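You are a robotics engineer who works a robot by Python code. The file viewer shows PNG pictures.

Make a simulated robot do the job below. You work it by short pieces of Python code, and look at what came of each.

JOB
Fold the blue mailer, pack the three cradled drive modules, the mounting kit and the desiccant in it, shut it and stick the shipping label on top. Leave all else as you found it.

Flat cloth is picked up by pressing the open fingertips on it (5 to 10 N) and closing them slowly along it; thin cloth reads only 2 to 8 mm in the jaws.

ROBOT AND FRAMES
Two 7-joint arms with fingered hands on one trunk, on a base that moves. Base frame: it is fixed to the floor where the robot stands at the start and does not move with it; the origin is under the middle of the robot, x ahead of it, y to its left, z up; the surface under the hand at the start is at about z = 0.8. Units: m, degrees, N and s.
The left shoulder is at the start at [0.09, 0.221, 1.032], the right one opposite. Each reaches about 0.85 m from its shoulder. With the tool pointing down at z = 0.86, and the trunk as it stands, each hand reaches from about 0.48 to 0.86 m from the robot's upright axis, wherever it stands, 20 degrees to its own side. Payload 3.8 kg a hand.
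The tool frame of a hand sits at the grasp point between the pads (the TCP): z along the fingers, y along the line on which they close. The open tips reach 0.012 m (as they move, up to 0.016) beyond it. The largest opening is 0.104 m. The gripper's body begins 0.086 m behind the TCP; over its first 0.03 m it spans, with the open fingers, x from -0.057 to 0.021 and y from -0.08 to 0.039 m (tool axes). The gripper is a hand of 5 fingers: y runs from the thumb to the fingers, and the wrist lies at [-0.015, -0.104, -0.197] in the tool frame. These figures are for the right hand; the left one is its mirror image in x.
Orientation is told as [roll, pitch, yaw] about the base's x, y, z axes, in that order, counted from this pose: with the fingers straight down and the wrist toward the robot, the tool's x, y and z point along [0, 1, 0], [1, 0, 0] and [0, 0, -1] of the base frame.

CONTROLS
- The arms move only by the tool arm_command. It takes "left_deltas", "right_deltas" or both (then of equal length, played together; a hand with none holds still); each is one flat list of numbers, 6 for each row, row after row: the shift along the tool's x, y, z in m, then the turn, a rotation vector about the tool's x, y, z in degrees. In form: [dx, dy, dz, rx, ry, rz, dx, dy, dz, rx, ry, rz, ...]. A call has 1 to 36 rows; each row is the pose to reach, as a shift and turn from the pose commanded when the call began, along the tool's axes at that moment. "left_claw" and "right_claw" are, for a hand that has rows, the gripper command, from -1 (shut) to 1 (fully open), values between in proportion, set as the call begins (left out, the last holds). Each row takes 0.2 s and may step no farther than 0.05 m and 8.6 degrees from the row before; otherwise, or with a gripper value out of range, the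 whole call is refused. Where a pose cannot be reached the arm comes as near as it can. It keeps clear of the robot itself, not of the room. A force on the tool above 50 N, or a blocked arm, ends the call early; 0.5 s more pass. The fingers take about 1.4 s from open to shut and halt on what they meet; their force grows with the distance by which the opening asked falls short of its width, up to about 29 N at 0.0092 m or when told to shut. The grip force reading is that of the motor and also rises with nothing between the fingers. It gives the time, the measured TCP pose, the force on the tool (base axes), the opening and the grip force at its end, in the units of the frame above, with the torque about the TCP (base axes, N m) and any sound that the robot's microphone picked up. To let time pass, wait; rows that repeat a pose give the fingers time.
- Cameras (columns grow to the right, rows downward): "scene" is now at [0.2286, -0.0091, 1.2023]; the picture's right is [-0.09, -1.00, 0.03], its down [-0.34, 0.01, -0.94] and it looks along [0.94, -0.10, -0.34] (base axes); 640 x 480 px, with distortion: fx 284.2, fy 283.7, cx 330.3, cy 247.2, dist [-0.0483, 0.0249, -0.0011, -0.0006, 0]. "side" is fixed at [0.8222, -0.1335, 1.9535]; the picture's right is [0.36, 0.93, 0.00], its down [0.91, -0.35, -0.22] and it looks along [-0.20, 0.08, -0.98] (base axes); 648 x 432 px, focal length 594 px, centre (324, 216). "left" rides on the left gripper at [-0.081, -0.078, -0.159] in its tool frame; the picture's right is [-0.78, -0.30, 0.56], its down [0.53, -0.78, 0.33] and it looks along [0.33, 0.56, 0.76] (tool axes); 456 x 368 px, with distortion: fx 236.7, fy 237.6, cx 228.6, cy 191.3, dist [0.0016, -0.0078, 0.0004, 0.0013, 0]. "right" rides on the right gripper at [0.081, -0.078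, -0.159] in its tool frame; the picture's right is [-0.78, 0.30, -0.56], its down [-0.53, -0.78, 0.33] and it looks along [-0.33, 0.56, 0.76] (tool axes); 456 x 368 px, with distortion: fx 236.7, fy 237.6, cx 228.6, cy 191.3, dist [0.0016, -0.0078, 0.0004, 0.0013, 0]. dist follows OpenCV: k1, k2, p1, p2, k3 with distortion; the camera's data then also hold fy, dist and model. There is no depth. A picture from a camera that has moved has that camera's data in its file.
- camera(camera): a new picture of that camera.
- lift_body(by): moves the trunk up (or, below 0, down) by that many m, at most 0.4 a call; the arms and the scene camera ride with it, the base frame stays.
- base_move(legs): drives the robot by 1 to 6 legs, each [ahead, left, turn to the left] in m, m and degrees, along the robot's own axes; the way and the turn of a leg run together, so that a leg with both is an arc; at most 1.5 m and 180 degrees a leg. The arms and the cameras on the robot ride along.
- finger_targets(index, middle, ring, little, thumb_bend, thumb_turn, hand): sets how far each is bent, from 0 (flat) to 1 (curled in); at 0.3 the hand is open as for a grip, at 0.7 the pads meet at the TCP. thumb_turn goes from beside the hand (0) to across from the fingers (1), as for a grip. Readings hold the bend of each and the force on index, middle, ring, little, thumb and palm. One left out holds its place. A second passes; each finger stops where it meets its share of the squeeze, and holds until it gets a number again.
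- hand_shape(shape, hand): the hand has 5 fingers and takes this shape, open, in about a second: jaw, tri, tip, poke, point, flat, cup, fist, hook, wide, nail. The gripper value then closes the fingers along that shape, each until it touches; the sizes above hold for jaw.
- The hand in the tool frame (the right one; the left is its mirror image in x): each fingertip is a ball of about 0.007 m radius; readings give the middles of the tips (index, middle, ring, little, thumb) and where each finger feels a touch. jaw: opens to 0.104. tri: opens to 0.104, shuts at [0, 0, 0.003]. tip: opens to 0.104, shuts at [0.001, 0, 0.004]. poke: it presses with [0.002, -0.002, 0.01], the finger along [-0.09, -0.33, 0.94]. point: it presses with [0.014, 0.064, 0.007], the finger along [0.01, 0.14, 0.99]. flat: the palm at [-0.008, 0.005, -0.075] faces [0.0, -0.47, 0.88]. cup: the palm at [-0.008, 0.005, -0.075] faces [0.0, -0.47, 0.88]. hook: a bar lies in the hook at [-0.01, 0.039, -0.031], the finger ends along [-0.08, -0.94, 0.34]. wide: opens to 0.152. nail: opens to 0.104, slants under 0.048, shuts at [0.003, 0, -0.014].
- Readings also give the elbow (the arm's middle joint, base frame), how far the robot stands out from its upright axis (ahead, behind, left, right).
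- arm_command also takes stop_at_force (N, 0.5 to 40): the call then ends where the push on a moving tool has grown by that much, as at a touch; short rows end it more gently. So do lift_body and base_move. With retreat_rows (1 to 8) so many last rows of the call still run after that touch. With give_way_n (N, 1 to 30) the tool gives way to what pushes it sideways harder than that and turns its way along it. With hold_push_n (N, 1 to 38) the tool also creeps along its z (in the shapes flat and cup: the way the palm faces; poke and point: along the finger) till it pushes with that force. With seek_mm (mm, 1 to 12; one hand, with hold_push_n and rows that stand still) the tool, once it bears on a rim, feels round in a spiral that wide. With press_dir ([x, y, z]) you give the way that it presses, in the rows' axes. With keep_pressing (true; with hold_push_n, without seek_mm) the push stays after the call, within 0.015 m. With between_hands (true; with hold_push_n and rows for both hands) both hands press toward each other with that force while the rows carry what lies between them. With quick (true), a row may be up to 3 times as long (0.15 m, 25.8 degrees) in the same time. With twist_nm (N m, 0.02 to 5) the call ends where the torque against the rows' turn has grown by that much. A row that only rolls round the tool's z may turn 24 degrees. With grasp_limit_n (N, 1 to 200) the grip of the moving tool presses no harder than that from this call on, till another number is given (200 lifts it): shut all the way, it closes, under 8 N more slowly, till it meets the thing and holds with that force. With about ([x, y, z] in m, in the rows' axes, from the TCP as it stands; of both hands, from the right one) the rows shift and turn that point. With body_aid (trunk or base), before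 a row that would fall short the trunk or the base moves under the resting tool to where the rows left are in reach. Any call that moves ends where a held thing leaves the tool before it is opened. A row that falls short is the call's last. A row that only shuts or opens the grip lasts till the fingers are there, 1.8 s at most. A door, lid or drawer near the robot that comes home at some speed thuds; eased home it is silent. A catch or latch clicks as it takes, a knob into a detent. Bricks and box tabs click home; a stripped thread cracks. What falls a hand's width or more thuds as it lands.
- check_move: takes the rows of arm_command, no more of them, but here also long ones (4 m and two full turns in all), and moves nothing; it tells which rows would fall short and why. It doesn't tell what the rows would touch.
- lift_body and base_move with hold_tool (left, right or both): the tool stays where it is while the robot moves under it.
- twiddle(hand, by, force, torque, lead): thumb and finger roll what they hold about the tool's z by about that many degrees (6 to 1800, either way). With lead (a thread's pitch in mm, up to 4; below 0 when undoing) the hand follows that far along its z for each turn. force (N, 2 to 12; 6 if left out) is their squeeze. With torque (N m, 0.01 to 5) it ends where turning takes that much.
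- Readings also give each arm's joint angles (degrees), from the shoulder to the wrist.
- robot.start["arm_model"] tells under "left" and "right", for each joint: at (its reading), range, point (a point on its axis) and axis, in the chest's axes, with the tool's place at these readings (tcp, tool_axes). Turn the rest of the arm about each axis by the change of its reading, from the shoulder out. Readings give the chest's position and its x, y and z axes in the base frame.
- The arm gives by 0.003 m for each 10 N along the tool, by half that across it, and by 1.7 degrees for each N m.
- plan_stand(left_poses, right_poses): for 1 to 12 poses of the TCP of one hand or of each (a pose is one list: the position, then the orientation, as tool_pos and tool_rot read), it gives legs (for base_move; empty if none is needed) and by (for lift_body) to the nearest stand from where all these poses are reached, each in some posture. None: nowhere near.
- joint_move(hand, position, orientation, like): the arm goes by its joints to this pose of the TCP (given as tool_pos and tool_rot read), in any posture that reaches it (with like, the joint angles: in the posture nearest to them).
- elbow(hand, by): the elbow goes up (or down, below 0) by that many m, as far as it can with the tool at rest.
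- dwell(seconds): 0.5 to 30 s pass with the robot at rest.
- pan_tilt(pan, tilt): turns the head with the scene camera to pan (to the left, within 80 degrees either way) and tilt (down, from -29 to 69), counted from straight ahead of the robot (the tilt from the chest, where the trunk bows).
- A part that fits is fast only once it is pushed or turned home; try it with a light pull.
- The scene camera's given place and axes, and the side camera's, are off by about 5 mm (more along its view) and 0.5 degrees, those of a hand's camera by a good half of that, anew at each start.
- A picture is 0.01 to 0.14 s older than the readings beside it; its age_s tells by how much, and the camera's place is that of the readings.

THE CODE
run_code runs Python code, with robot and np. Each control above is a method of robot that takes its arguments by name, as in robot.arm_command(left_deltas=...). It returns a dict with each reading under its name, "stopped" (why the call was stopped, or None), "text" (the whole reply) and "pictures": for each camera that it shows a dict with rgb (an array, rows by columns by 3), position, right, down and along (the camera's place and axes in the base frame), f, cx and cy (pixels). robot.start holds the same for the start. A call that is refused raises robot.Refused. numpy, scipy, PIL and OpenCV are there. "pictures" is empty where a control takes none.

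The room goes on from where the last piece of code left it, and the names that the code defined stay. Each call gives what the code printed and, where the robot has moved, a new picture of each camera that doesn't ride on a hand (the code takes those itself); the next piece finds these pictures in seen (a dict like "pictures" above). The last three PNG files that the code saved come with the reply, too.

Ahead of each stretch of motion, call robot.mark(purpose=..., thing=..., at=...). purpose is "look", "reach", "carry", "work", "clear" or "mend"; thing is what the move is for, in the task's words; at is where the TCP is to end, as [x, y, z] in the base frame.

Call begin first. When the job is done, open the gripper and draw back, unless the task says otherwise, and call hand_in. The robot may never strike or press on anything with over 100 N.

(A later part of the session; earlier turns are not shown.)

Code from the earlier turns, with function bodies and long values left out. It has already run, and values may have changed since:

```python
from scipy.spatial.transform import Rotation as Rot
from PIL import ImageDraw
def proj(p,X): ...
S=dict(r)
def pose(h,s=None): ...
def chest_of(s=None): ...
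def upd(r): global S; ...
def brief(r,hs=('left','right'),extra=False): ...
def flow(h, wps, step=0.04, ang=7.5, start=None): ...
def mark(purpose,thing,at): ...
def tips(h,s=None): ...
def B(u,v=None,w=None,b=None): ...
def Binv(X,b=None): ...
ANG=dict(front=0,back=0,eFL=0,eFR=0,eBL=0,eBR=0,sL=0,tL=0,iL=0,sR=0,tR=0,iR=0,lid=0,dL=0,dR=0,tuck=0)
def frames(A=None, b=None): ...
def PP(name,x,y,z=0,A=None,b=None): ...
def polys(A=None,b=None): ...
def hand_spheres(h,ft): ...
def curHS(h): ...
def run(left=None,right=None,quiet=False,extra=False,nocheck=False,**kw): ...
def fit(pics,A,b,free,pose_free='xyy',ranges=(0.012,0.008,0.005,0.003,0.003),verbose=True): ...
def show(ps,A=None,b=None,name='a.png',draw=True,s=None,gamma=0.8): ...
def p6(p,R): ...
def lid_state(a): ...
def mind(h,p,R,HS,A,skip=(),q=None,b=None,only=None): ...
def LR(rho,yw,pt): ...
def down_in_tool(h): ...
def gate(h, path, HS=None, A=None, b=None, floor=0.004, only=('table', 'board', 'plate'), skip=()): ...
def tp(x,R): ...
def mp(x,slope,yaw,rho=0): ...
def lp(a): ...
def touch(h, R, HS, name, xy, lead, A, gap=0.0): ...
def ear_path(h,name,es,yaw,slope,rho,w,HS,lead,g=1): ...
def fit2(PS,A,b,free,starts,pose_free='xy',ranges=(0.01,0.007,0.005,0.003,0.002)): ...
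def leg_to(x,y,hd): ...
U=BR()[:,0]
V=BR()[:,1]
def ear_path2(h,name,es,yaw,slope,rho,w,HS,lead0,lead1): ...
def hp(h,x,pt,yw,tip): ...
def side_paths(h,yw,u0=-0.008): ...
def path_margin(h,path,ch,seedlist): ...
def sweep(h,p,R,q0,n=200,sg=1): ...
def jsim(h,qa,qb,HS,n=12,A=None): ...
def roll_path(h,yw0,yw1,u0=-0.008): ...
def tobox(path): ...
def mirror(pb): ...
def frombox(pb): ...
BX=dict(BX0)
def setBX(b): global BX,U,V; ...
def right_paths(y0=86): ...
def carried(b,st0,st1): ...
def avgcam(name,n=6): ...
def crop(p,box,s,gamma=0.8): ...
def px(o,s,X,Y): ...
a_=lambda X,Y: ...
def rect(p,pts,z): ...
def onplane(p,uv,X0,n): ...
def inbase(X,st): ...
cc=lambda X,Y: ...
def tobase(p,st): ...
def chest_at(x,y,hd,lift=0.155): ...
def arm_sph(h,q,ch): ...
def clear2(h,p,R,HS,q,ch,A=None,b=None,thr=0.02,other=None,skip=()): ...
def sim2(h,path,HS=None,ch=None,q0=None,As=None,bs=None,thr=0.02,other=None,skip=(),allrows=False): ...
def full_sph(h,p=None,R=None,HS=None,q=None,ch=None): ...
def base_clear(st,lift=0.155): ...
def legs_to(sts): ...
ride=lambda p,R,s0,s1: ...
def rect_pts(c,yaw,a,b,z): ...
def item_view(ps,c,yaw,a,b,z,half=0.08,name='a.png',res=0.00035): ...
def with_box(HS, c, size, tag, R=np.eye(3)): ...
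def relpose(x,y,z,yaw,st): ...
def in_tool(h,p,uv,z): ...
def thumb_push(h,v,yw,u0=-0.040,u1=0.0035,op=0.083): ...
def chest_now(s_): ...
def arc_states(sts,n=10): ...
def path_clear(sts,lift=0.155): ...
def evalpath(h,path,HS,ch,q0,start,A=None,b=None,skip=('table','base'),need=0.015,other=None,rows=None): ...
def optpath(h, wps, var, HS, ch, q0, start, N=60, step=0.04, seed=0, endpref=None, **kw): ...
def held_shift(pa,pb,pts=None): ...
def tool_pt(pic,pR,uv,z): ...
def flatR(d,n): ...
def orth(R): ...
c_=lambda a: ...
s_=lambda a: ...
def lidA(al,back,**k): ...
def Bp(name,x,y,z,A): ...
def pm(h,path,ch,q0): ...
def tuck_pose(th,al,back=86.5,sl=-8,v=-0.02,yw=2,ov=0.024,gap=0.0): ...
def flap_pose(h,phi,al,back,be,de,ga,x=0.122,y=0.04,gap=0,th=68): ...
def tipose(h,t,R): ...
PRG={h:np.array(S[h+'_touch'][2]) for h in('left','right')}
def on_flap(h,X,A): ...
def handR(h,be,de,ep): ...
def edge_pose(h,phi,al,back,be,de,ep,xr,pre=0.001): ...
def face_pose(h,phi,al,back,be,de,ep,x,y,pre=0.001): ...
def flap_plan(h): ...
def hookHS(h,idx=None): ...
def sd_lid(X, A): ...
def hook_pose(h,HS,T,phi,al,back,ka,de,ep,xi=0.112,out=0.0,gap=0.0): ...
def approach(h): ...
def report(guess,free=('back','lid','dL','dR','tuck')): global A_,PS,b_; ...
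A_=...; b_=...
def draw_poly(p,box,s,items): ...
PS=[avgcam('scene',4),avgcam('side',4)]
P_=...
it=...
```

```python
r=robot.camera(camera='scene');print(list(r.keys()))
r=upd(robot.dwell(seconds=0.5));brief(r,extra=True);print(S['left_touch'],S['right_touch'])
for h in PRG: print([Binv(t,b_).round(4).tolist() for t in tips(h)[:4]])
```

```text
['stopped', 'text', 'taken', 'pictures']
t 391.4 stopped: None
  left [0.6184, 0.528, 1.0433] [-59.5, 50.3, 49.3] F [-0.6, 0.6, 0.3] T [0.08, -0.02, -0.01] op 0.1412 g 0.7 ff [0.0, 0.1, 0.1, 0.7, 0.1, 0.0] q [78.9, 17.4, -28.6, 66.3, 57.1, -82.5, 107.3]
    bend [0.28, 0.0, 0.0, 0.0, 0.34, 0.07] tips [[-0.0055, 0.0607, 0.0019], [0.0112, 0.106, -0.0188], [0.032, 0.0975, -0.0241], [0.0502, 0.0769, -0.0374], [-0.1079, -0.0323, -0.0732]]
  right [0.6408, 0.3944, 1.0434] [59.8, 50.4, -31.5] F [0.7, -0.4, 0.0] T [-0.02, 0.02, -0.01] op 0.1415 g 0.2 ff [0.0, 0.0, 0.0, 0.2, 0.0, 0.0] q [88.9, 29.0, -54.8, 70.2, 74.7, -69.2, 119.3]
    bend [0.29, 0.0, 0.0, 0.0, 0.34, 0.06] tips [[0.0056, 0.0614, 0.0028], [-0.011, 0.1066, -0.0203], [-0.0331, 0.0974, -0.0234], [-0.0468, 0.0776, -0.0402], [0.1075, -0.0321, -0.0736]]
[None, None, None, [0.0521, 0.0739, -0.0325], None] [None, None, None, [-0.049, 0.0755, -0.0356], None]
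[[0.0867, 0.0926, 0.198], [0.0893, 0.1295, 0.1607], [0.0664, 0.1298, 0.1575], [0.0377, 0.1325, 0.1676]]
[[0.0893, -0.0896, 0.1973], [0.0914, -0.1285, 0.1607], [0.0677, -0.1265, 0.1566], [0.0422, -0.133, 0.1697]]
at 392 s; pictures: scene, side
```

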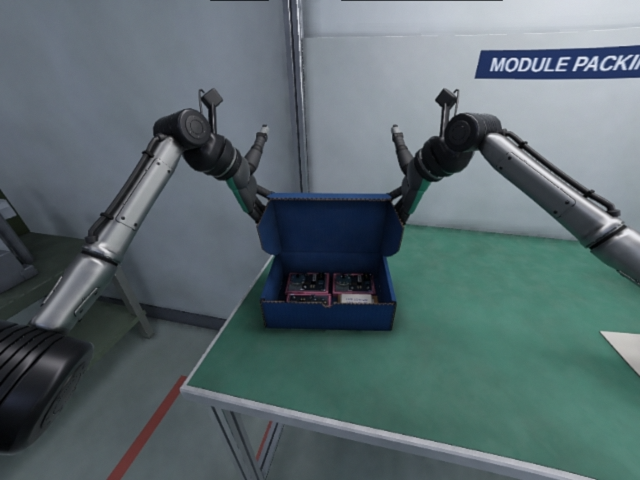

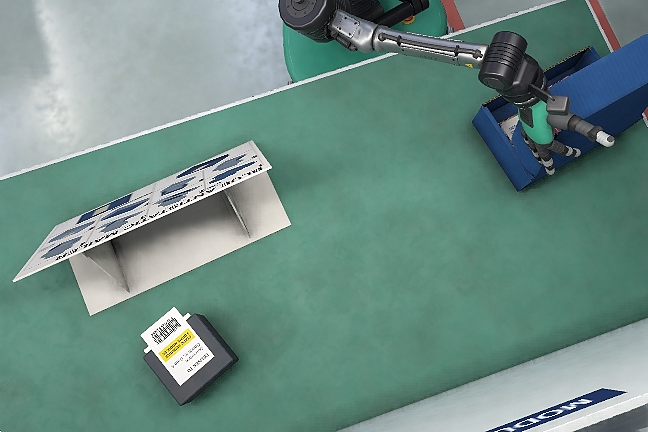

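```python
setBX(b_);ANG.update({'back':86,'lid':17,'dL':75,'dR':73,'tuck':64})
TL=np.array([[-0.006,0.061,0.0024],[0.0112,0.106,-0.0192],[0.0325,0.0975,-0.024],[0.052,0.078,-0.039],[-0.1079,-0.0323,-0.0732]]);TR=TL*[-1,1,1]
HK_={'left':(hand_spheres('left',TL),TL),'right':(hand_spheres('right',TR),TR)};HKS={h:HK_[h][0] for h in HK_}
def clamp_pose(h,al,back,ka,de,ep,xr,yr,vr):
    g=1 if h=='left' else -1;A=lidA(al,back,dL=92,dR=92);R=handR(h,al-ka,de,ep)
    return (PP('lid',xr,g*vr*LSG,yr,A)-R@HK_[h][1][2],R),A
LSG=np.sign((PP('lid',0.1,0.1,0)-PP('lid',0.1,0,0))@V);print(LSG)
CK=[(77,86,20,9,-6,0.090,0.012,0.1265),(74,86,16,8,-9,0.094,0.019,0.1235),(67,86.5,15,8,-9,0.094,0.021,0.123),(59,87,14,8,-9,0.094,0.022,0.123),(51,87.5,13,8,-9,0.094,0.023,0.123),(44,88,12,8,-9,0.094,0.023,0.123),(38,88,11,8,-9,0.094,0.024,0.123),(33,88,10,8,-9,0.094,0.024,0.1235)]
for h in HK_:
    pp=[clamp_pose(h,*k) for k in CK]
    q,_=sim2(h,[x[0] for x in pp],HKS[h],As=[x[1] for x in pp],thr=0.012,allrows=True);print(q.round())
    for (p_,R_),A in pp[1::2]: print([on_flap(h,p_+R_@t,A).round(3).tolist() for t in HK_[h][1][:4]],Binv(p_+R_@HK_[h][1][3]))
    P_=[pose(h)]+[x[0] for x in pp];print([(round(float(np.linalg.norm(a[0]-b[0])),3),round(float(np.degrees(Rot.from_matrix(a[1].T@b[1]).magnitude())),1)) for a,b in zip(P_,P_[1:])])
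```

```text
1.0
l 0 [0.617 0.524 1.051] e0 j6:31 el [0.2  0.67 1.02] index2-lid:5 ring3-dL:1
l 1 [0.611 0.521 1.052] e0 j6:30 el [0.2  0.68 1.02] middle3-lid:2 index1-tuck:10 ring3-dL:-1
l 2 [0.589 0.517 1.044] e0 j6:33 el [0.17 0.69 0.98] index2-lid:1 index1-tuck:9 ring3-dL:-2
l 3 [0.567 0.514 1.033] e0 j6:39 el [0.15 0.71 0.95] index2-lid:0 index1-tuck:9 ring3-dL:-2
l 4 [0.547 0.511 1.019] e0 j4:39 el [0.12 0.72 0.93] index2-lid:0 index1-tuck:9 ring3-dL:-2
l 5 [0.532 0.508 1.006] e0 j4:33 el [0.09 0.72 0.91] middle3-lid:0 index1-tuck:10 ring3-dL:-2
l 6 [0.52  0.506 0.992] e0 j4:30 el [0.06 0.73 0.9 ] index2-lid:1 palm-tuck:10 ring3-dL:-2
l 7 [0.512 0.506 0.981] e0 j4:28 el [0.04 0.73 0.89] middle3-lid:1 palm-tuck:10 ring3-dL:-1
[ 36.  34. -25. 116.  31. -48. 122.]
[[0.125, -0.018, 0.028], [0.09, -0.004, -0.009], [0.094, 0.019, -0.007], [0.112, 0.044, -0.009]] [0.016  0.1247 0.1751]
[[0.123, -0.016, 0.029], [0.089, -0.001, -0.008], [0.094, 0.022, -0.006], [0.113, 0.047, -0.008]] [-0.0101  0.1242  0.1524]
[[0.122, -0.016, 0.029], [0.088, 0.0, -0.008], [0.094, 0.023, -0.006], [0.114, 0.047, -0.008]] [-0.0278  0.1242  0.1248]
[[0.121, -0.016, 0.028], [0.088, 0.001, -0.009], [0.094, 0.024, -0.007], [0.115, 0.047, -0.009]] [-0.0352  0.1247  0.1023]
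[(0.009, 4.2), (0.007, 3.4), (0.023, 6.0), (0.025, 7.0), (0.025, 7.0), (0.021, 6.0), (0.018, 5.0), (0.014, 4.0)]
r 0 [0.637 0.395 1.051] e0 j6:44 el [0.31 0.05 1.07] index2-lid:5 ring3-dR:1
r 1 [0.63  0.396 1.052] e0 j7:40 el [0.31 0.05 1.07] middle3-lid:2 index1-tuck:10 ring3-dR:-1
r 2 [0.608 0.394 1.044] e0 j7:35 el [0.29 0.02 1.05] index2-lid:1 index1-tuck:9 ring3-dR:-2
r 3 [0.586 0.39  1.033] e0 j7:30 el [ 0.28 -0.01  1.03] index2-lid:0 index1-tuck:9 ring3-dR:-2
r 4 [0.566 0.387 1.019] e0 j7:24 el [ 0.26 -0.03  1.02] index2-lid:0 index1-tuck:9 ring3-dR:-2
r 5 [0.551 0.385 1.006] e0 j7:19 el [ 0.25 -0.05  1.01] middle3-lid:0 index1-tuck:10 ring3-dR:-2
r 6 [0.539 0.383 0.992] e0 j7:15 el [ 0.23 -0.05  0.99] index2-lid:1 palm-tuck:10 ring3-dR:-2
r 7 [0.531 0.381 0.981] e0 j7:11 el [ 0.22 -0.06  0.98] middle3-lid:1 palm-tuck:10 ring3-dR:-1
[ 61.  51. -58. 118.  18. -43. 161.]
[[0.125, -0.018, 0.028], [0.09, -0.004, -0.009], [0.094, 0.019, -0.007], [0.112, 0.044, -0.009]] [ 0.016  -0.1247  0.1751]
[[0.123, -0.016, 0.029], [0.089, -0.001, -0.008], [0.094, 0.022, -0.006], [0.113, 0.047, -0.008]] [-0.0101 -0.1242  0.1524]
[[0.122, -0.016, 0.029], [0.088, 0.0, -0.008], [0.094, 0.023, -0.006], [0.114, 0.047, -0.008]] [-0.0278 -0.1242  0.1248]
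[[0.121, -0.016, 0.028], [0.088, 0.001, -0.009], [0.094, 0.024, -0.007], [0.115, 0.047, -0.009]] [-0.0352 -0.1247  0.1023]
[(0.008, 4.3), (0.007, 3.4), (0.023, 6.0), (0.025, 7.0), (0.025, 7.0), (0.021, 6.0), (0.018, 5.0), (0.014, 4.0)]
at 392 s; pictures: none, as the robot has not moved
```

```python
CK2=CK[:2]+[(72,86,15.5,8,-9,0.094,0.020,0.123)]+CK[2:]
P4={h:[clamp_pose(h,*k)[0] for k in CK2] for h in HK_}
mark('work','lid of the mailer',P4['right'][-1][0])
r=run(left=P4['left'],right=P4['right'],extra=True)
report([lidA(50,87,dL=92,dR=92),lidA(35,87,dL=92,dR=92)])
```

```text
t 393.9 stopped: None
  > left joints allow a turn about the tool's z of: [360.0, -110.0]
  > right joints allow a turn about the tool's z of: [140.0, -50.0]
  left [0.5129, 0.5067, 0.985] [-85.5, 24.9, 39.5] F [1.0, 5.2, 3.6] T [0.31, 0.04, -0.07] op 0.1408 g 3.2 ff [5.3, 0.0, 0.0, 0.8, 0.1, 0.1] q [36.9, 34.6, -26.0, 116.2, 31.0, -48.1, 123.4]
    bend [0.29, 0.0, 0.0, 0.0, 0.34, 0.07] tips [[-0.0056, 0.058, 0.0013], [0.0112, 0.106, -0.0188], [0.031, 0.0968, -0.0245], [0.0519, 0.0792, -0.0411], [-0.1079, -0.0323, -0.0732]]
  right [0.5316, 0.3778, 0.9833] [85.4, 25.0, -22.3] F [2.1, -3.7, 3.2] T [-0.24, -0.11, 0.0] op 0.1422 g 2.5 ff [5.4, 0.0, 0.0, 0.0, 0.0, 0.1] q [56.7, 50.0, -53.1, 118.4, 19.1, -44.3, 156.6]
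    bend [0.32, 0.0, 0.0, 0.0, 0.34, 0.06] tips [[0.0019, 0.0559, 0.0031], [-0.011, 0.1066, -0.0203], [-0.0311, 0.1014, -0.0267], [-0.0478, 0.0777, -0.0435], [0.1075, -0.0321, -0.0736]]
[5.3, 0.0, 0.0, 0.8, 0.1, 0.1] [[-0.0032, 0.0372, -0.0443], None, None, [0.0523, 0.0624, -0.0449], None] [1.8 5.  3.6]
[5.4, 0.0, 0.0, 0.0, 0.0, 0.1] [[0.0015, 0.0382, -0.0328], None, None, None, None] [ 1.5 -4.   3.2]
c [0.5724 0.4541 0.801 ] yaw 8.87 tilt [0. 0. 0.] {'back': 74.3, 'lid': 60.9, 'dL': 93.4, 'dR': 94.4, 'tuck': 57.5} n [262, 104, 14, 40] med 0.53
c [0.5731 0.4556 0.801 ] yaw 7.74 tilt [0. 0. 0.] {'back': 71.2, 'lid': 83.0, 'dL': 92.6, 'dR': 95.1, 'tuck': 50.6} n [234, 60, 13, 31] med 0.63
at 394 s; pictures: scene, side, f.png, g.png
```

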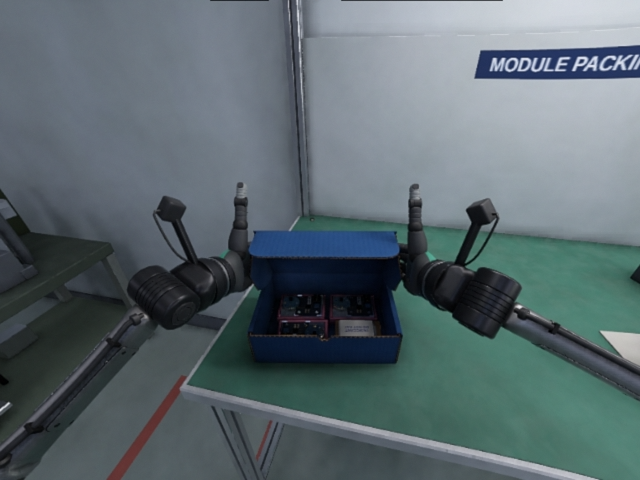

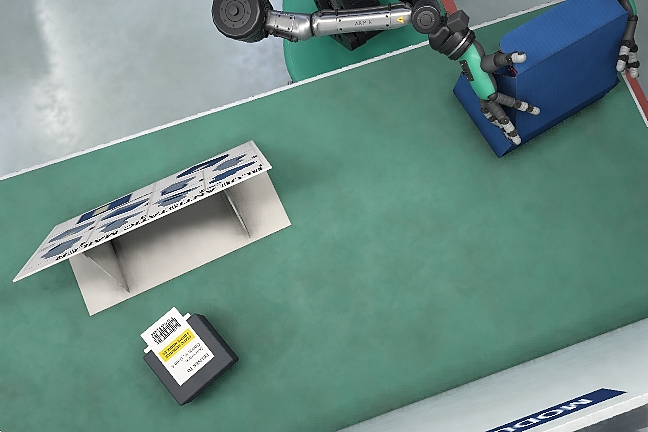

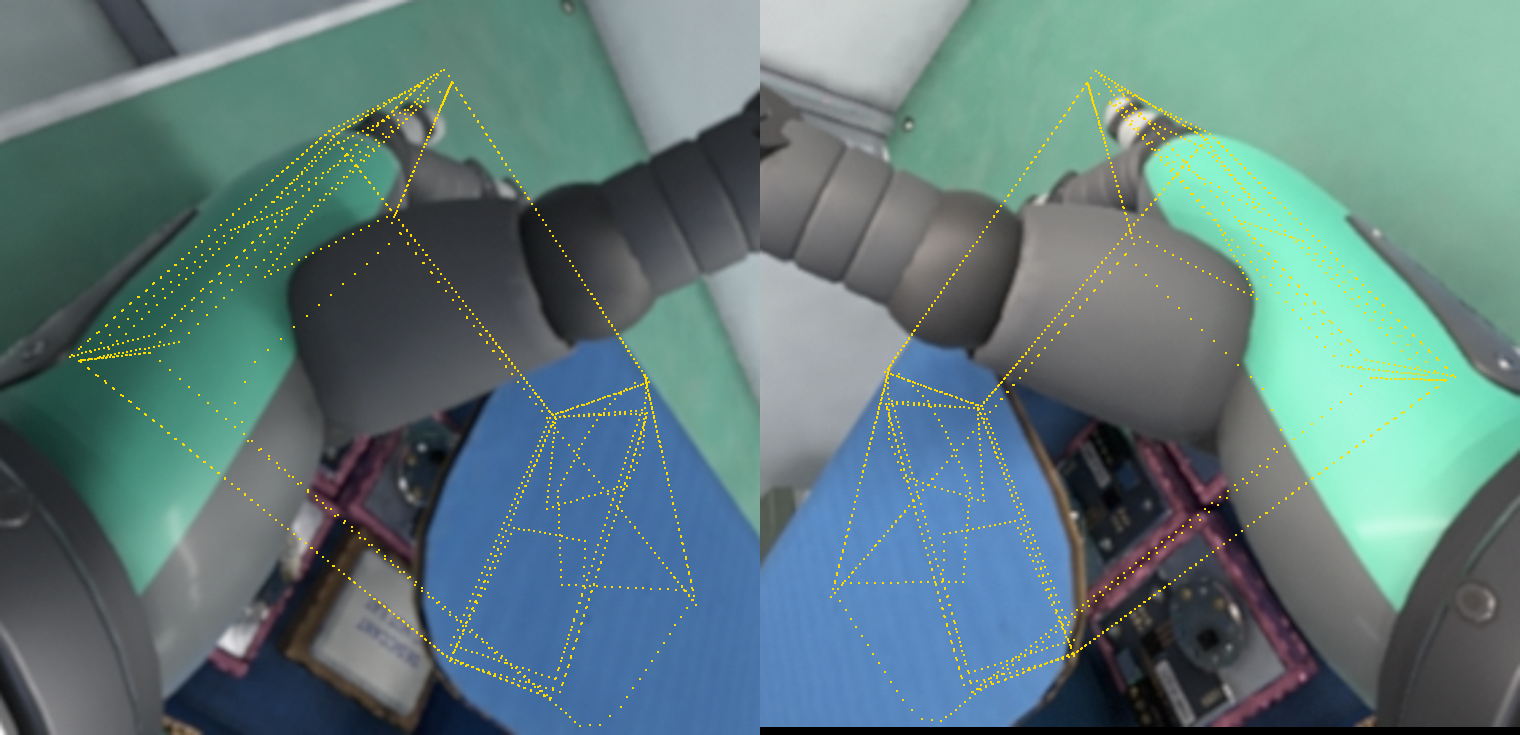

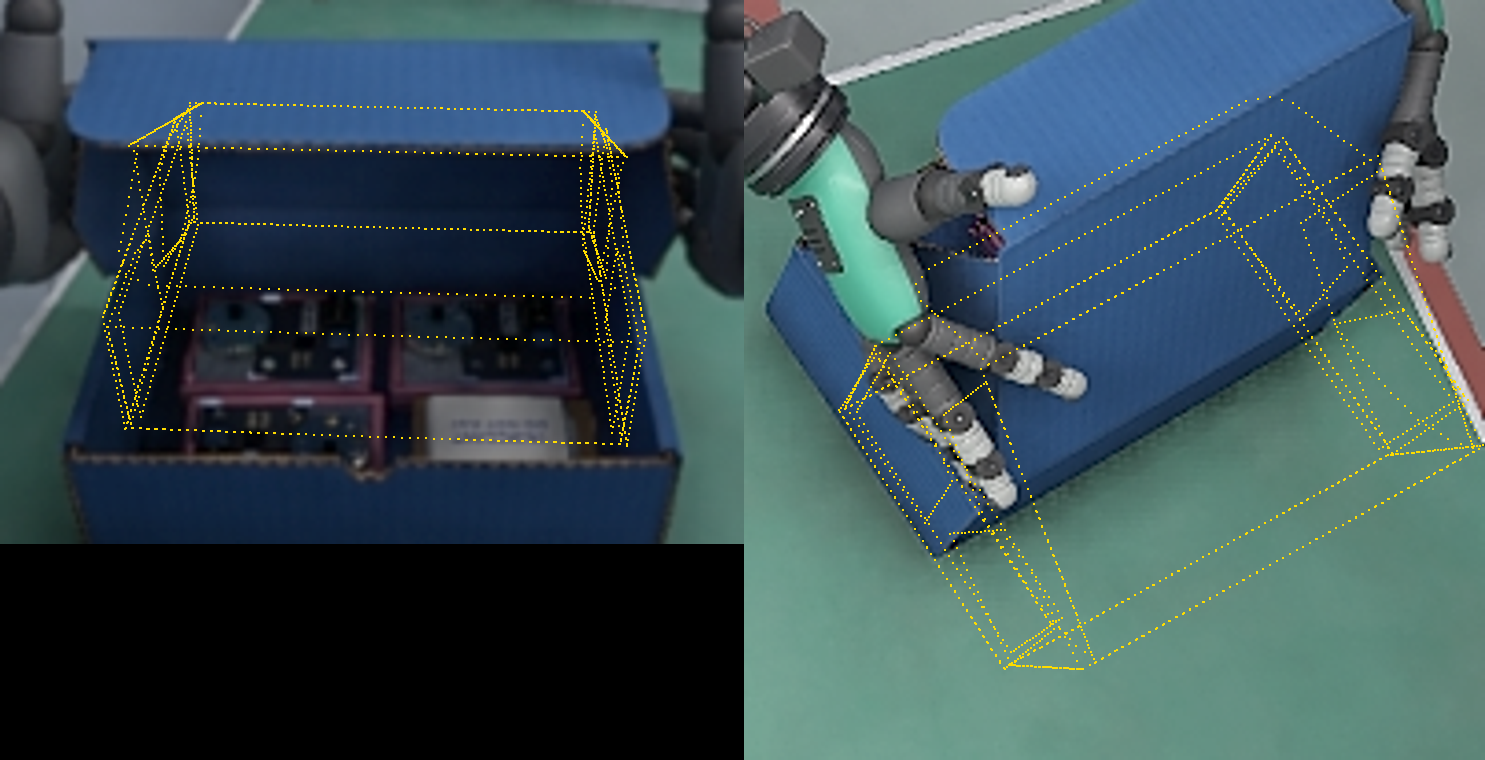

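```python
PS=[avgcam('scene',6),avgcam('side',6),avgcam('left',3),avgcam('right',3)]
for du in(-0.06,-0.072):
    A_,b_=fit(PS[:2],lidA(55,88,dL=88,dR=88),{'c':BX['c']+du*U,'yaw':BX['yaw']},['back','lid','dL','dR','tuck'],'xy',ranges=(0.012,0.008,0.005,0.003,0.003))
show(PS[:2],A_,b_,name='g.png')
crop(PS[0],(235,220,415,370),8,gamma=0.55).save('f.png');crop(PS[1],(440,20,648,170),7,gamma=0.6).save('c.png')
```

```text
c [0.498  0.4436 0.801 ] yaw 9.74 tilt [0. 0. 0.] {'back': 82.4, 'lid': 37.6, 'dL': 91.1, 'dR': 82.9, 'tuck': 65.2} n [398, 161] med 0.42
c [0.4979 0.4439 0.801 ] yaw 9.65 tilt [0. 0. 0.] {'back': 82.2, 'lid': 41.4, 'dL': 87.8, 'dR': 86.5, 'tuck': 75.7} n [316, 218] med 0.45
at 394 s; pictures: g.png, f.png, c.png
```

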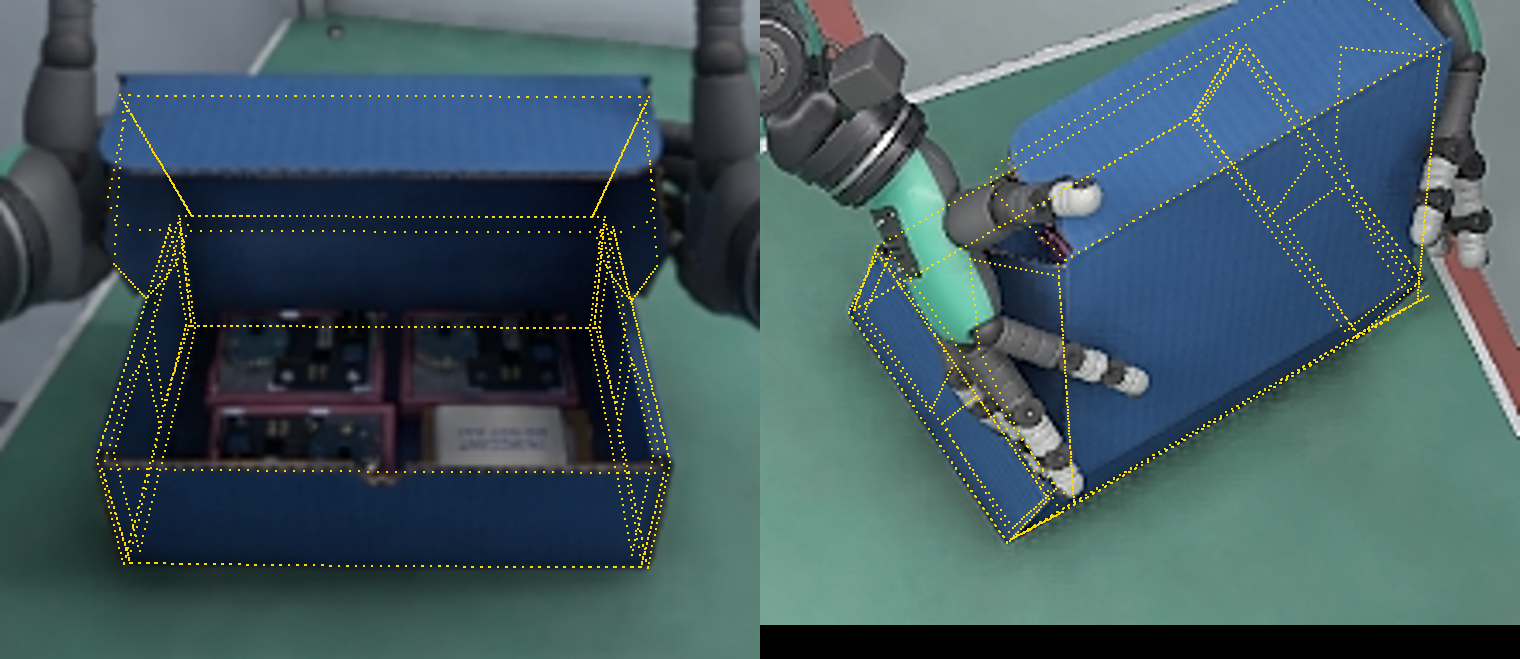

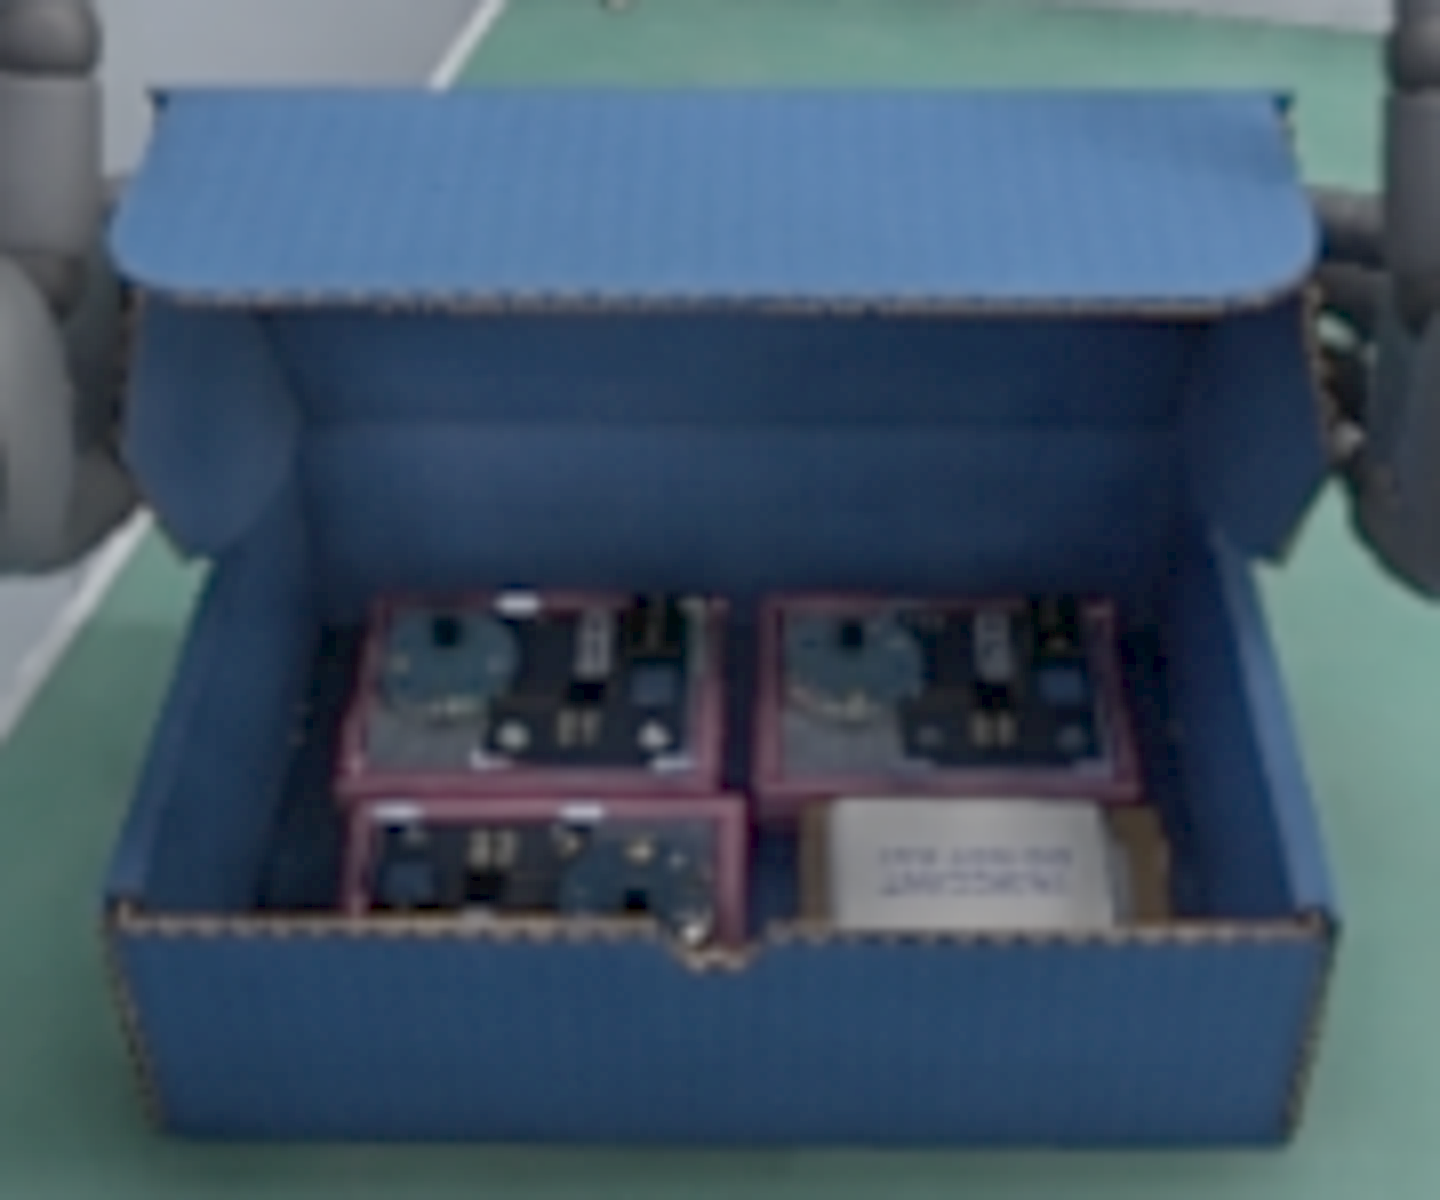

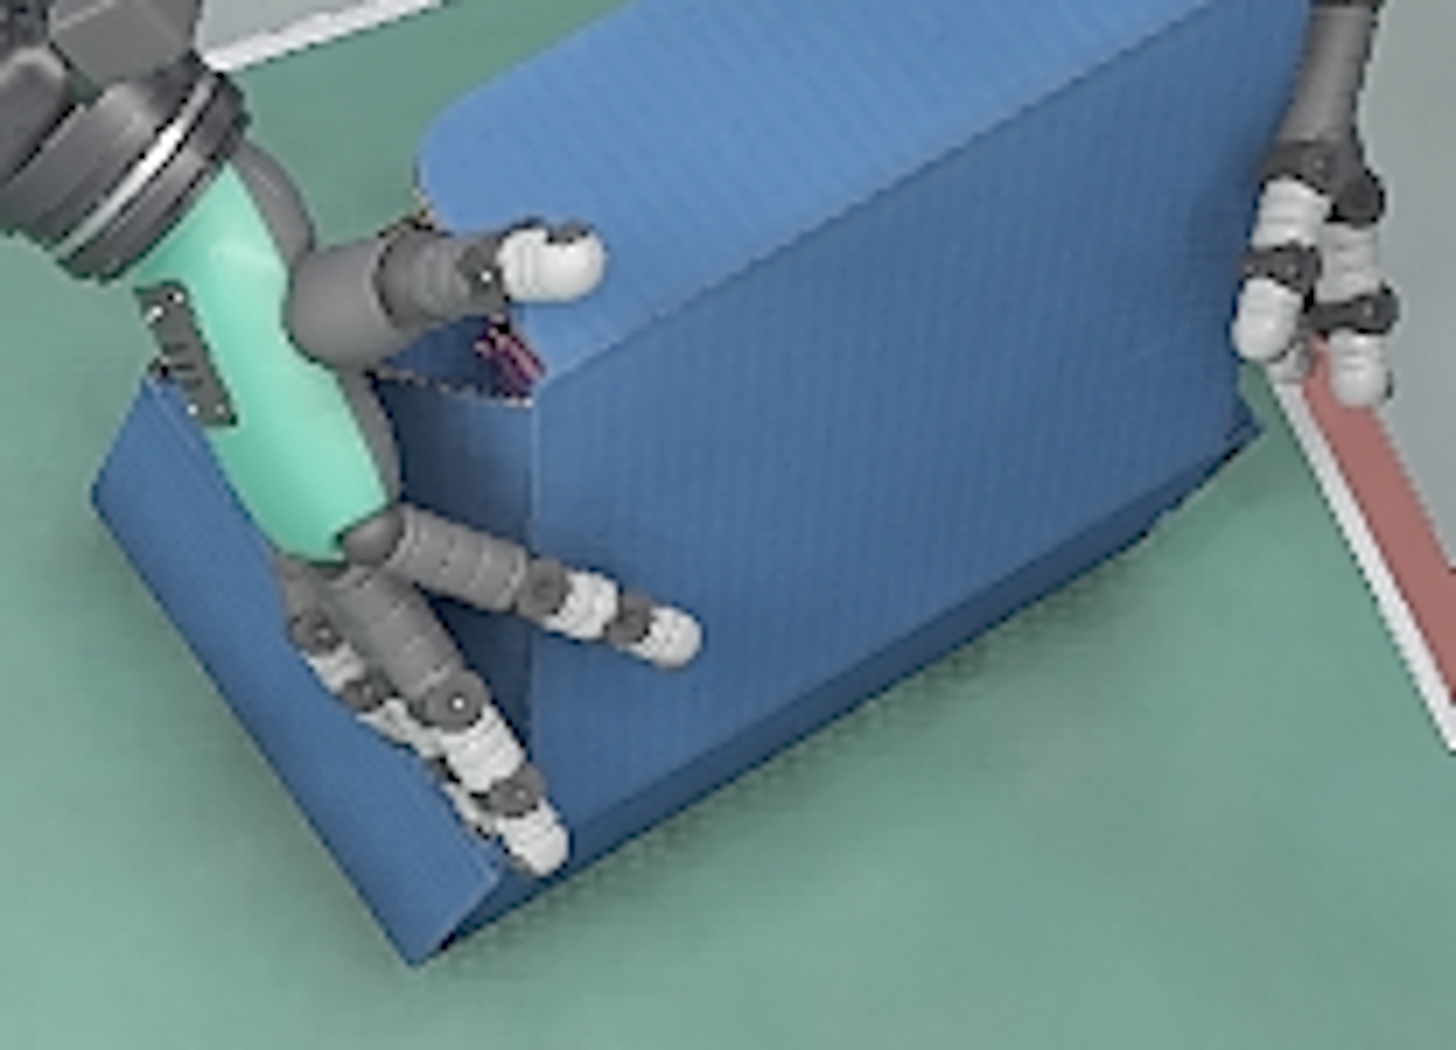

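```python
b0={'c':np.array([0.498,0.4437,0.801]),'yaw':9.7}
for al in(56,60):
    A_,b_=fit(PS[:2],lidA(al,90,dL=83,dR=82,tuck=64),b0,['back','lid','dL','dR','tuck'],'xy',ranges=(0.006,0.004,0.003,0.002))
show(PS[:2],A_,b_,name='g.png')
setBX(b_);ANG.update({k:A_[k] for k in('back','lid','dL','dR','tuck')})
def in_lid(X,A): F=frames(A)['lid'];l=(np.array(X)-F[:3,3])@F[:3,:3];return l[...,[0,2,1]]
for h in PRG:
    p_,R_=pose(h);print(h,'tips (x,y,v)',in_lid(tips(h),ANG).round(3).tolist(),'touch',in_lid(p_+R_@np.array(S[h+'_touch'][0]),ANG).round(3))
    print({k:(v[0],round(v[1],4)) for k,v in clear2(h,p_,R_,curHS(h),S[h+'_joint angles'],chest_of(),ANG,None,0.015).items()})
```

```text
c [0.4985 0.4441 0.801 ] yaw 9.39 tilt [0. 0. 0.] {'back': 90.2, 'lid': 32.6, 'dL': 88.4, 'dR': 89.2, 'tuck': 70.8} n [310, 213] med 0.47
c [0.4984 0.4441 0.801 ] yaw 9.32 tilt [0. 0. 0.] {'back': 90.8, 'lid': 27.3, 'dL': 89.3, 'dR': 85.2, 'tuck': 65.8} n [454, 268] med 0.47
left tips (x,y,v) [[0.08, -0.031, 0.086], [0.04, -0.034, 0.123], [0.036, -0.012, 0.121], [0.041, 0.02, 0.124], [0.23, -0.038, 0.124]] touch [ 0.107 -0.001  0.116]
{'lid': (np.str_('ring2'), np.float64(-0.0029)), 'tuck': (np.str_('thumb1'), np.float64(-0.0066)), 'dL': (np.str_('ring2'), np.float64(-0.0029))}
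right tips (x,y,v) [[0.079, -0.024, -0.095], [0.04, -0.029, -0.137], [0.034, -0.008, -0.137], [0.046, 0.023, -0.138], [0.23, -0.033, -0.136]] touch [ 0.102 -0.001 -0.118]
{'lid': (np.str_('index2'), np.float64(0.0069)), 'tuck': (np.str_('thumb1'), np.float64(0.0037)), 'dR': (np.str_('thumb1'), np.float64(0.0053))}
at 394 s; pictures: g.png
```

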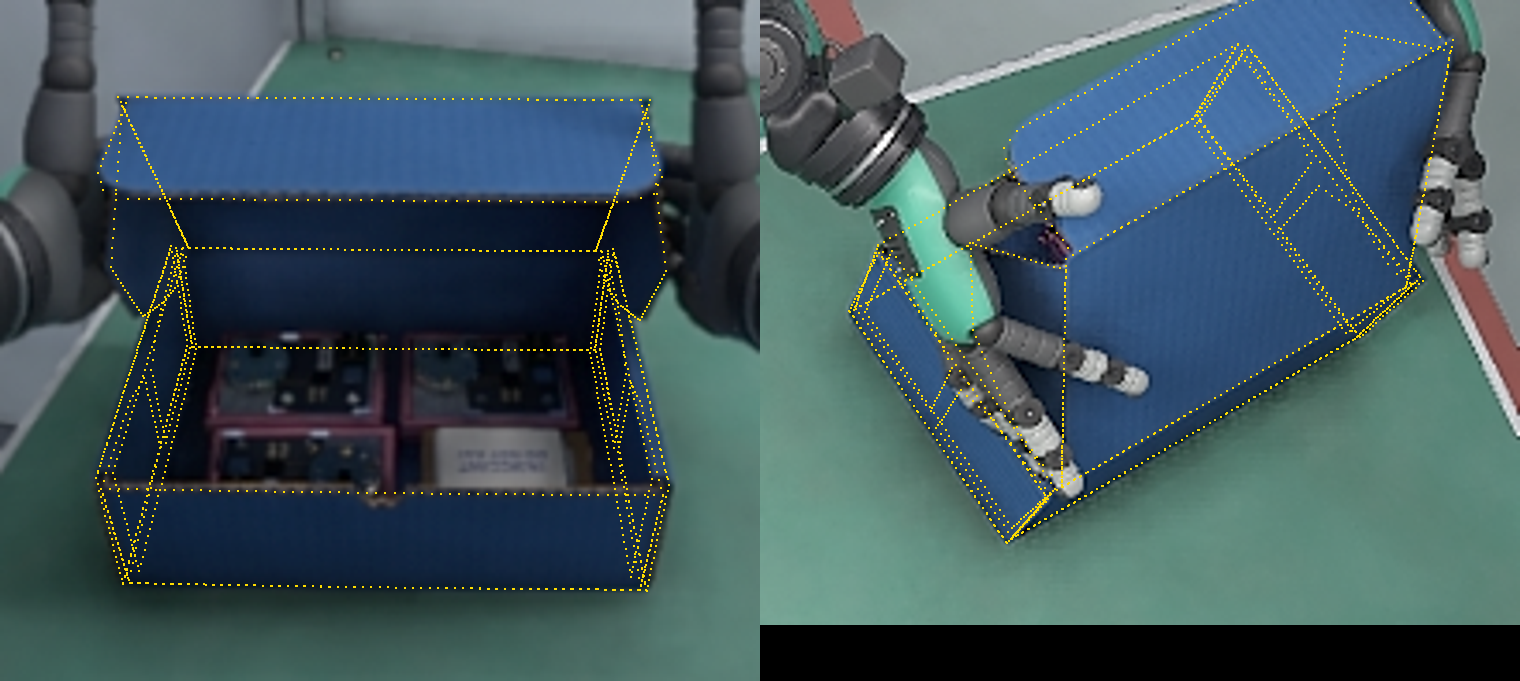

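```python
def clamp_pose(h,al,back,ka,de,ep,xr,yr,vr,phi=100):
    g=1 if h=='left' else -1;A=lidA(al,back,dL=phi,dR=phi,tuck=64);R=handR(h,al-ka,de,ep)
    return (PP('lid',xr,g*vr*LSG,yr,A)-R@HK_[h][1][2],R),A
CK=[(72,88,17,8,-22,0.104,0.019,0.1205),(66,88.5,16,8,-22,0.101,0.021,0.1205),(60,89,15,8,-22,0.097,0.021,0.1205),(54,89.5,14,8,-22,0.093,0.021,0.1205),(48,90,12,8,-21,0.090,0.021,0.121),(43,90,10,9,-12,0.088,0.021,0.125),(38,90,8,10,-2,0.087,0.02,0.129),(33,90,6,11,8,0.087,0.018,0.133)]
for h in HK_:
    g=1 if h=='left' else -1
    pp=[clamp_pose(h,*k) for k in CK]
    mid=clamp_pose(h,69,89,24,8,-16,0.078,0.004,0.134)
    pa=flow(h,[mid[0],(pp[0][0][0]+g*0.008*V,pp[0][0][1])],step=0.02,ang=6)+[pp[0][0]]
    q,_=sim2(h,pa,HKS[h],As=[lidA(a,89,dL=f,dR=f,tuck=64) for a,f in zip(np.linspace(65,72,len(pa)),np.linspace(80,100,len(pa)))],thr=0.008,allrows=True)
    q,_=sim2(h,[x[0] for x in pp],HKS[h],q0=q,As=[x[1] for x in pp],thr=0.012,allrows=True);print(q.round())
    for (p_,R_),A in pp[::2]+pp[-1:]: print(in_lid(p_+HK_[h][1][:4]@R_.T,A).round(3).tolist(),Binv(p_+R_@HK_[h][1][3]))
```

```text
l 0 [0.516 0.514 0.997] e0 j4:28 el [0.06 0.73 0.9 ] ring3-lid:2 thumb1-tuck:-1 palm-dL:-6
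l 1 [0.518 0.52  1.01 ] e0 j4:30 el [0.07 0.73 0.91] ring3-lid:6 thumb1-tuck:2 little3-dL:2
l 2 [0.52  0.525 1.022] e0 j4:31 el [0.09 0.73 0.92] little3-dL:6
l 3 [0.523 0.528 1.033] e0 j4:33 el [0.1  0.73 0.93] little3-dL:7
l 4 [0.525 0.529 1.045] e0 j6:35 el [0.12 0.73 0.94] little3-dL:7
l 5 [0.526 0.529 1.056] e0 j6:30 el [0.13 0.72 0.95] little3-dL:6
l 6 [0.528 0.53  1.067] e0 j6:25 el [0.15 0.72 0.96] ring3-dL:5
l 7 [0.529 0.522 1.067] e0 j6:25 el [0.15 0.71 0.96] middle3-lid:3 palm-tuck:6 ring3-dL:-2
l 0 [0.529 0.522 1.067] e0 j6:25 el [0.15 0.71 0.96] middle3-lid:3 palm-tuck:7 ring3-dL:-2
l 1 [0.511 0.519 1.058] e0 j7:28 el [0.13 0.72 0.94] middle3-lid:3 palm-tuck:6 ring3-dL:-1
l 2 [0.496 0.516 1.047] e0 j4:26 el [0.1  0.73 0.92] middle3-lid:3 palm-tuck:6 ring3-dL:-1
l 3 [0.482 0.514 1.035] e0 j4:21 el [0.07 0.73 0.91] middle3-lid:3 palm-tuck:5 ring3-dL:-1
l 4 [0.47  0.511 1.023] e0 j4:18 el [0.05 0.74 0.9 ] middle3-lid:3 palm-tuck:5 ring3-dL:-1
l 5 [0.456 0.506 1.006] e0 j4:16 el [0.03 0.75 0.9 ] middle3-lid:3 palm-tuck:12 ring3-dL:3
l 6 [0.442 0.502 0.987] e0 j4:15 el [0.01 0.77 0.91] middle3-lid:4 middle3-dL:4
l 7 [0.429 0.5   0.968] e0 j4:14 el [-0.    0.78  0.92] index3-lid:4 middle3-dL:4
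[ 32.  50. -24. 130.  42. -53. 116.]
[[0.136, -0.025, 0.098], [0.099, -0.003, 0.128], [0.104, 0.019, 0.12], [0.123, 0.044, 0.117]] [0.0072 0.1174 0.1826]
[[0.127, -0.024, 0.098], [0.092, -0.001, 0.128], [0.097, 0.021, 0.12], [0.117, 0.045, 0.117]] [-0.012   0.1174  0.1579]
[[0.118, -0.025, 0.097], [0.083, -0.0, 0.128], [0.09, 0.021, 0.121], [0.111, 0.044, 0.118]] [-0.0229  0.1183  0.1322]
[[0.114, -0.017, 0.091], [0.08, -0.002, 0.129], [0.087, 0.02, 0.129], [0.108, 0.043, 0.133]] [-0.0274  0.1334  0.1125]
[[0.113, -0.012, 0.089], [0.08, -0.004, 0.129], [0.087, 0.018, 0.133], [0.108, 0.04, 0.141]] [-0.0282  0.1411  0.1053]
r 0 [0.537 0.376 0.996] e0 j7:17 el [ 0.23 -0.05  0.98] thumb1-tuck:5 palm-dR:1
r 1 [0.541 0.374 1.009] e0 j7:18 el [ 0.24 -0.05  0.99] thumb1-tuck:6 palm-dR:5
r 2 [0.545 0.373 1.022] e0 j7:19 el [ 0.25 -0.05  1.  ] little3-dR:7
r 3 [0.548 0.372 1.033] e0 j7:19 el [ 0.25 -0.04  1.01] little3-dR:8
r 4 [0.55  0.372 1.045] e0 j7:19 el [ 0.26 -0.03  1.02] little3-dR:7
r 5 [0.552 0.372 1.056] e0 j7:16 el [ 0.27 -0.02  1.02] little3-dR:6
r 6 [0.554 0.373 1.067] e0 j7:14 el [ 0.28 -0.01  1.03] ring3-dR:5
r 7 [0.553 0.381 1.067] e0 j7:13 el [ 0.28 -0.01  1.03] middle3-lid:3 palm-tuck:6 ring3-dR:-2
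r 0 [0.553 0.381 1.067] e0 j7:13 el [ 0.28 -0.01  1.03] middle3-lid:3 palm-tuck:7 ring3-dR:-2
r 1 [0.534 0.377 1.058] e0 j7:10 el [ 0.27 -0.03  1.02] middle3-lid:3 palm-tuck:6 ring3-dR:-1
r 2 [0.519 0.375 1.047] e0 j7:7 el [ 0.25 -0.04  1.01] middle3-lid:3 palm-tuck:6 ring3-dR:-1
r 3 [0.505 0.373 1.035] e0 j7:4 el [ 0.24 -0.06  1.  ] middle3-lid:3 palm-tuck:5 ring3-dR:-1
r 4 [0.493 0.371 1.023] e0 j7:2 el [ 0.23 -0.07  1.  ] middle3-lid:3 palm-tuck:5 ring3-dR:-1
r 5 [0.478 0.372 1.006] e0 j7:10 el [ 0.22 -0.08  1.  ] middle3-lid:3 palm-tuck:12 ring3-dR:3
r 6 [0.464 0.371 0.987] e0 j4:14 el [ 0.21 -0.09  1.01] middle3-lid:4 middle3-dR:4
r 7 [0.451 0.369 0.968] e0 j4:12 el [ 0.2  -0.1   1.01] index3-lid:4 middle3-dR:4
[ 62.  62. -59. 132.  31. -47. 144.]
[[0.136, -0.025, -0.098], [0.099, -0.003, -0.128], [0.104, 0.019, -0.121], [0.123, 0.044, -0.117]] [ 0.0072 -0.1174  0.1826]
[[0.127, -0.024, -0.098], [0.092, -0.001, -0.128], [0.097, 0.021, -0.12], [0.117, 0.045, -0.117]] [-0.012  -0.1174  0.1579]
[[0.118, -0.025, -0.097], [0.083, -0.0, -0.128], [0.09, 0.021, -0.121], [0.111, 0.044, -0.118]] [-0.0229 -0.1183  0.1322]
[[0.114, -0.017, -0.091], [0.08, -0.002, -0.129], [0.087, 0.02, -0.129], [0.108, 0.043, -0.133]] [-0.0274 -0.1334  0.1125]
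[[0.113, -0.012, -0.089], [0.08, -0.004, -0.129], [0.087, 0.018, -0.133], [0.108, 0.04, -0.141]] [-0.0282 -0.1411  0.1053]
at 394 s; pictures: none, as the robot has not moved
```

```python
def drive_pose(h,al,back,ka,de,ep,xr,vl,phi=100,gap=0.0):
    g=1 if h=='left' else -1;A=lidA(al,back,dL=phi,dR=phi,tuck=64);R=handR(h,al-ka,de,ep);HS,T=HK_[h];L=frames(A)['lid']
    p=PP('lid',xr,0,0.0,A)-R@T[2];p=p+V*(g*vl-Binv(p+R@T[3])[1]);mi=np.isin(HS[2],['index1','index2','index3'])
    for it in range(25):
        d=(sd_lid((p+HS[0]@R.T)[mi],A)-HS[1][mi]).min()-0.0015-gap;p=p+L[:3,2]*np.clip(d,-0.01,0.01)*0.7
    return (p,R),A
CK=[(72,88,21,9,-19,0.100,0.1165),(66,88.5,20,9,-19,0.097,0.1165),(60,89,19,9,-19,0.093,0.1165),(54,89.5,17,9,-19,0.090,0.1165),(48,90,14,9,-17,0.088,0.119),(43,90,11,10,-8,0.087,0.127),(38,90,8,11,2,0.087,0.135),(33,90,6,12,12,0.087,0.143)]
for h in HK_:
    pp=[drive_pose(h,*k) for k in CK]
    for (p_,R_),A in pp[::2]+pp[-1:]: print(in_lid(p_+HK_[h][1][:4]@R_.T,A).round(3).tolist(),Binv(p_+R_@HK_[h][1][3]))
    for D,lf_ in((0.59,0.07),(0.59,0.155),(0.67,0.07),(0.70,0.07)):
        c=B(-D,0,0);print(D,lf_,pm(h,[x[0] for x in pp],chest_at(c[0],c[1],10.7,lf_),S[h+'_joint angles']))
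print(Binv([*S['robot x, y, heading'][:2],0]))
```

```text
[[0.135, -0.023, 0.093], [0.097, -0.005, 0.124], [0.1, 0.017, 0.118], [0.117, 0.044, 0.117]] [0.0092 0.1165 0.177 ]
[[0.127, -0.023, 0.093], [0.089, -0.003, 0.124], [0.093, 0.019, 0.118], [0.111, 0.045, 0.116]] [-0.0086  0.1165  0.153 ]
[[0.118, -0.02, 0.093], [0.082, 0.001, 0.126], [0.088, 0.023, 0.12], [0.108, 0.047, 0.119]] [-0.023  0.119  0.128]
[[0.114, -0.011, 0.088], [0.08, 0.0, 0.127], [0.087, 0.023, 0.129], [0.108, 0.045, 0.135]] [-0.0286  0.135   0.1104]
[[0.114, -0.01, 0.087], [0.08, -0.005, 0.128], [0.087, 0.017, 0.133], [0.108, 0.038, 0.143]] [-0.0269  0.143   0.1066]
0.59 0.07 l 15(j4@7) j2max 46
0.59 0.155 l 28(j4@7) j2max 45
0.67 0.07 l 33(j4@7) j2max 39
0.7 0.07 l 39(j2@0) j2max 36
[[0.135, -0.023, -0.093], [0.097, -0.005, -0.124], [0.1, 0.017, -0.118], [0.117, 0.044, -0.117]] [ 0.0092 -0.1165  0.177 ]
[[0.127, -0.023, -0.093], [0.089, -0.003, -0.124], [0.093, 0.019, -0.118], [0.111, 0.045, -0.117]] [-0.0086 -0.1165  0.153 ]
[[0.118, -0.02, -0.093], [0.082, 0.001, -0.126], [0.088, 0.023, -0.12], [0.108, 0.047, -0.119]] [-0.023 -0.119  0.128]
[[0.114, -0.011, -0.088], [0.08, 0.0, -0.127], [0.087, 0.023, -0.129], [0.108, 0.045, -0.135]] [-0.0286 -0.135   0.1104]
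[[0.114, -0.01, -0.087], [0.08, -0.005, -0.128], [0.087, 0.017, -0.133], [0.108, 0.038, -0.143]] [-0.0269 -0.143   0.1066]
0.59 0.07 r 7(j7@4) j2max 68
0.59 0.155 r 6(j7@4) j2max 61
0.67 0.07 r 17(j7@4) j2max 58
0.7 0.07 r 22(j7@4) j2max 54
[-0.5937 -0.0229 -0.801 ]
at 394 s; pictures: none, as the robot has not moved
```

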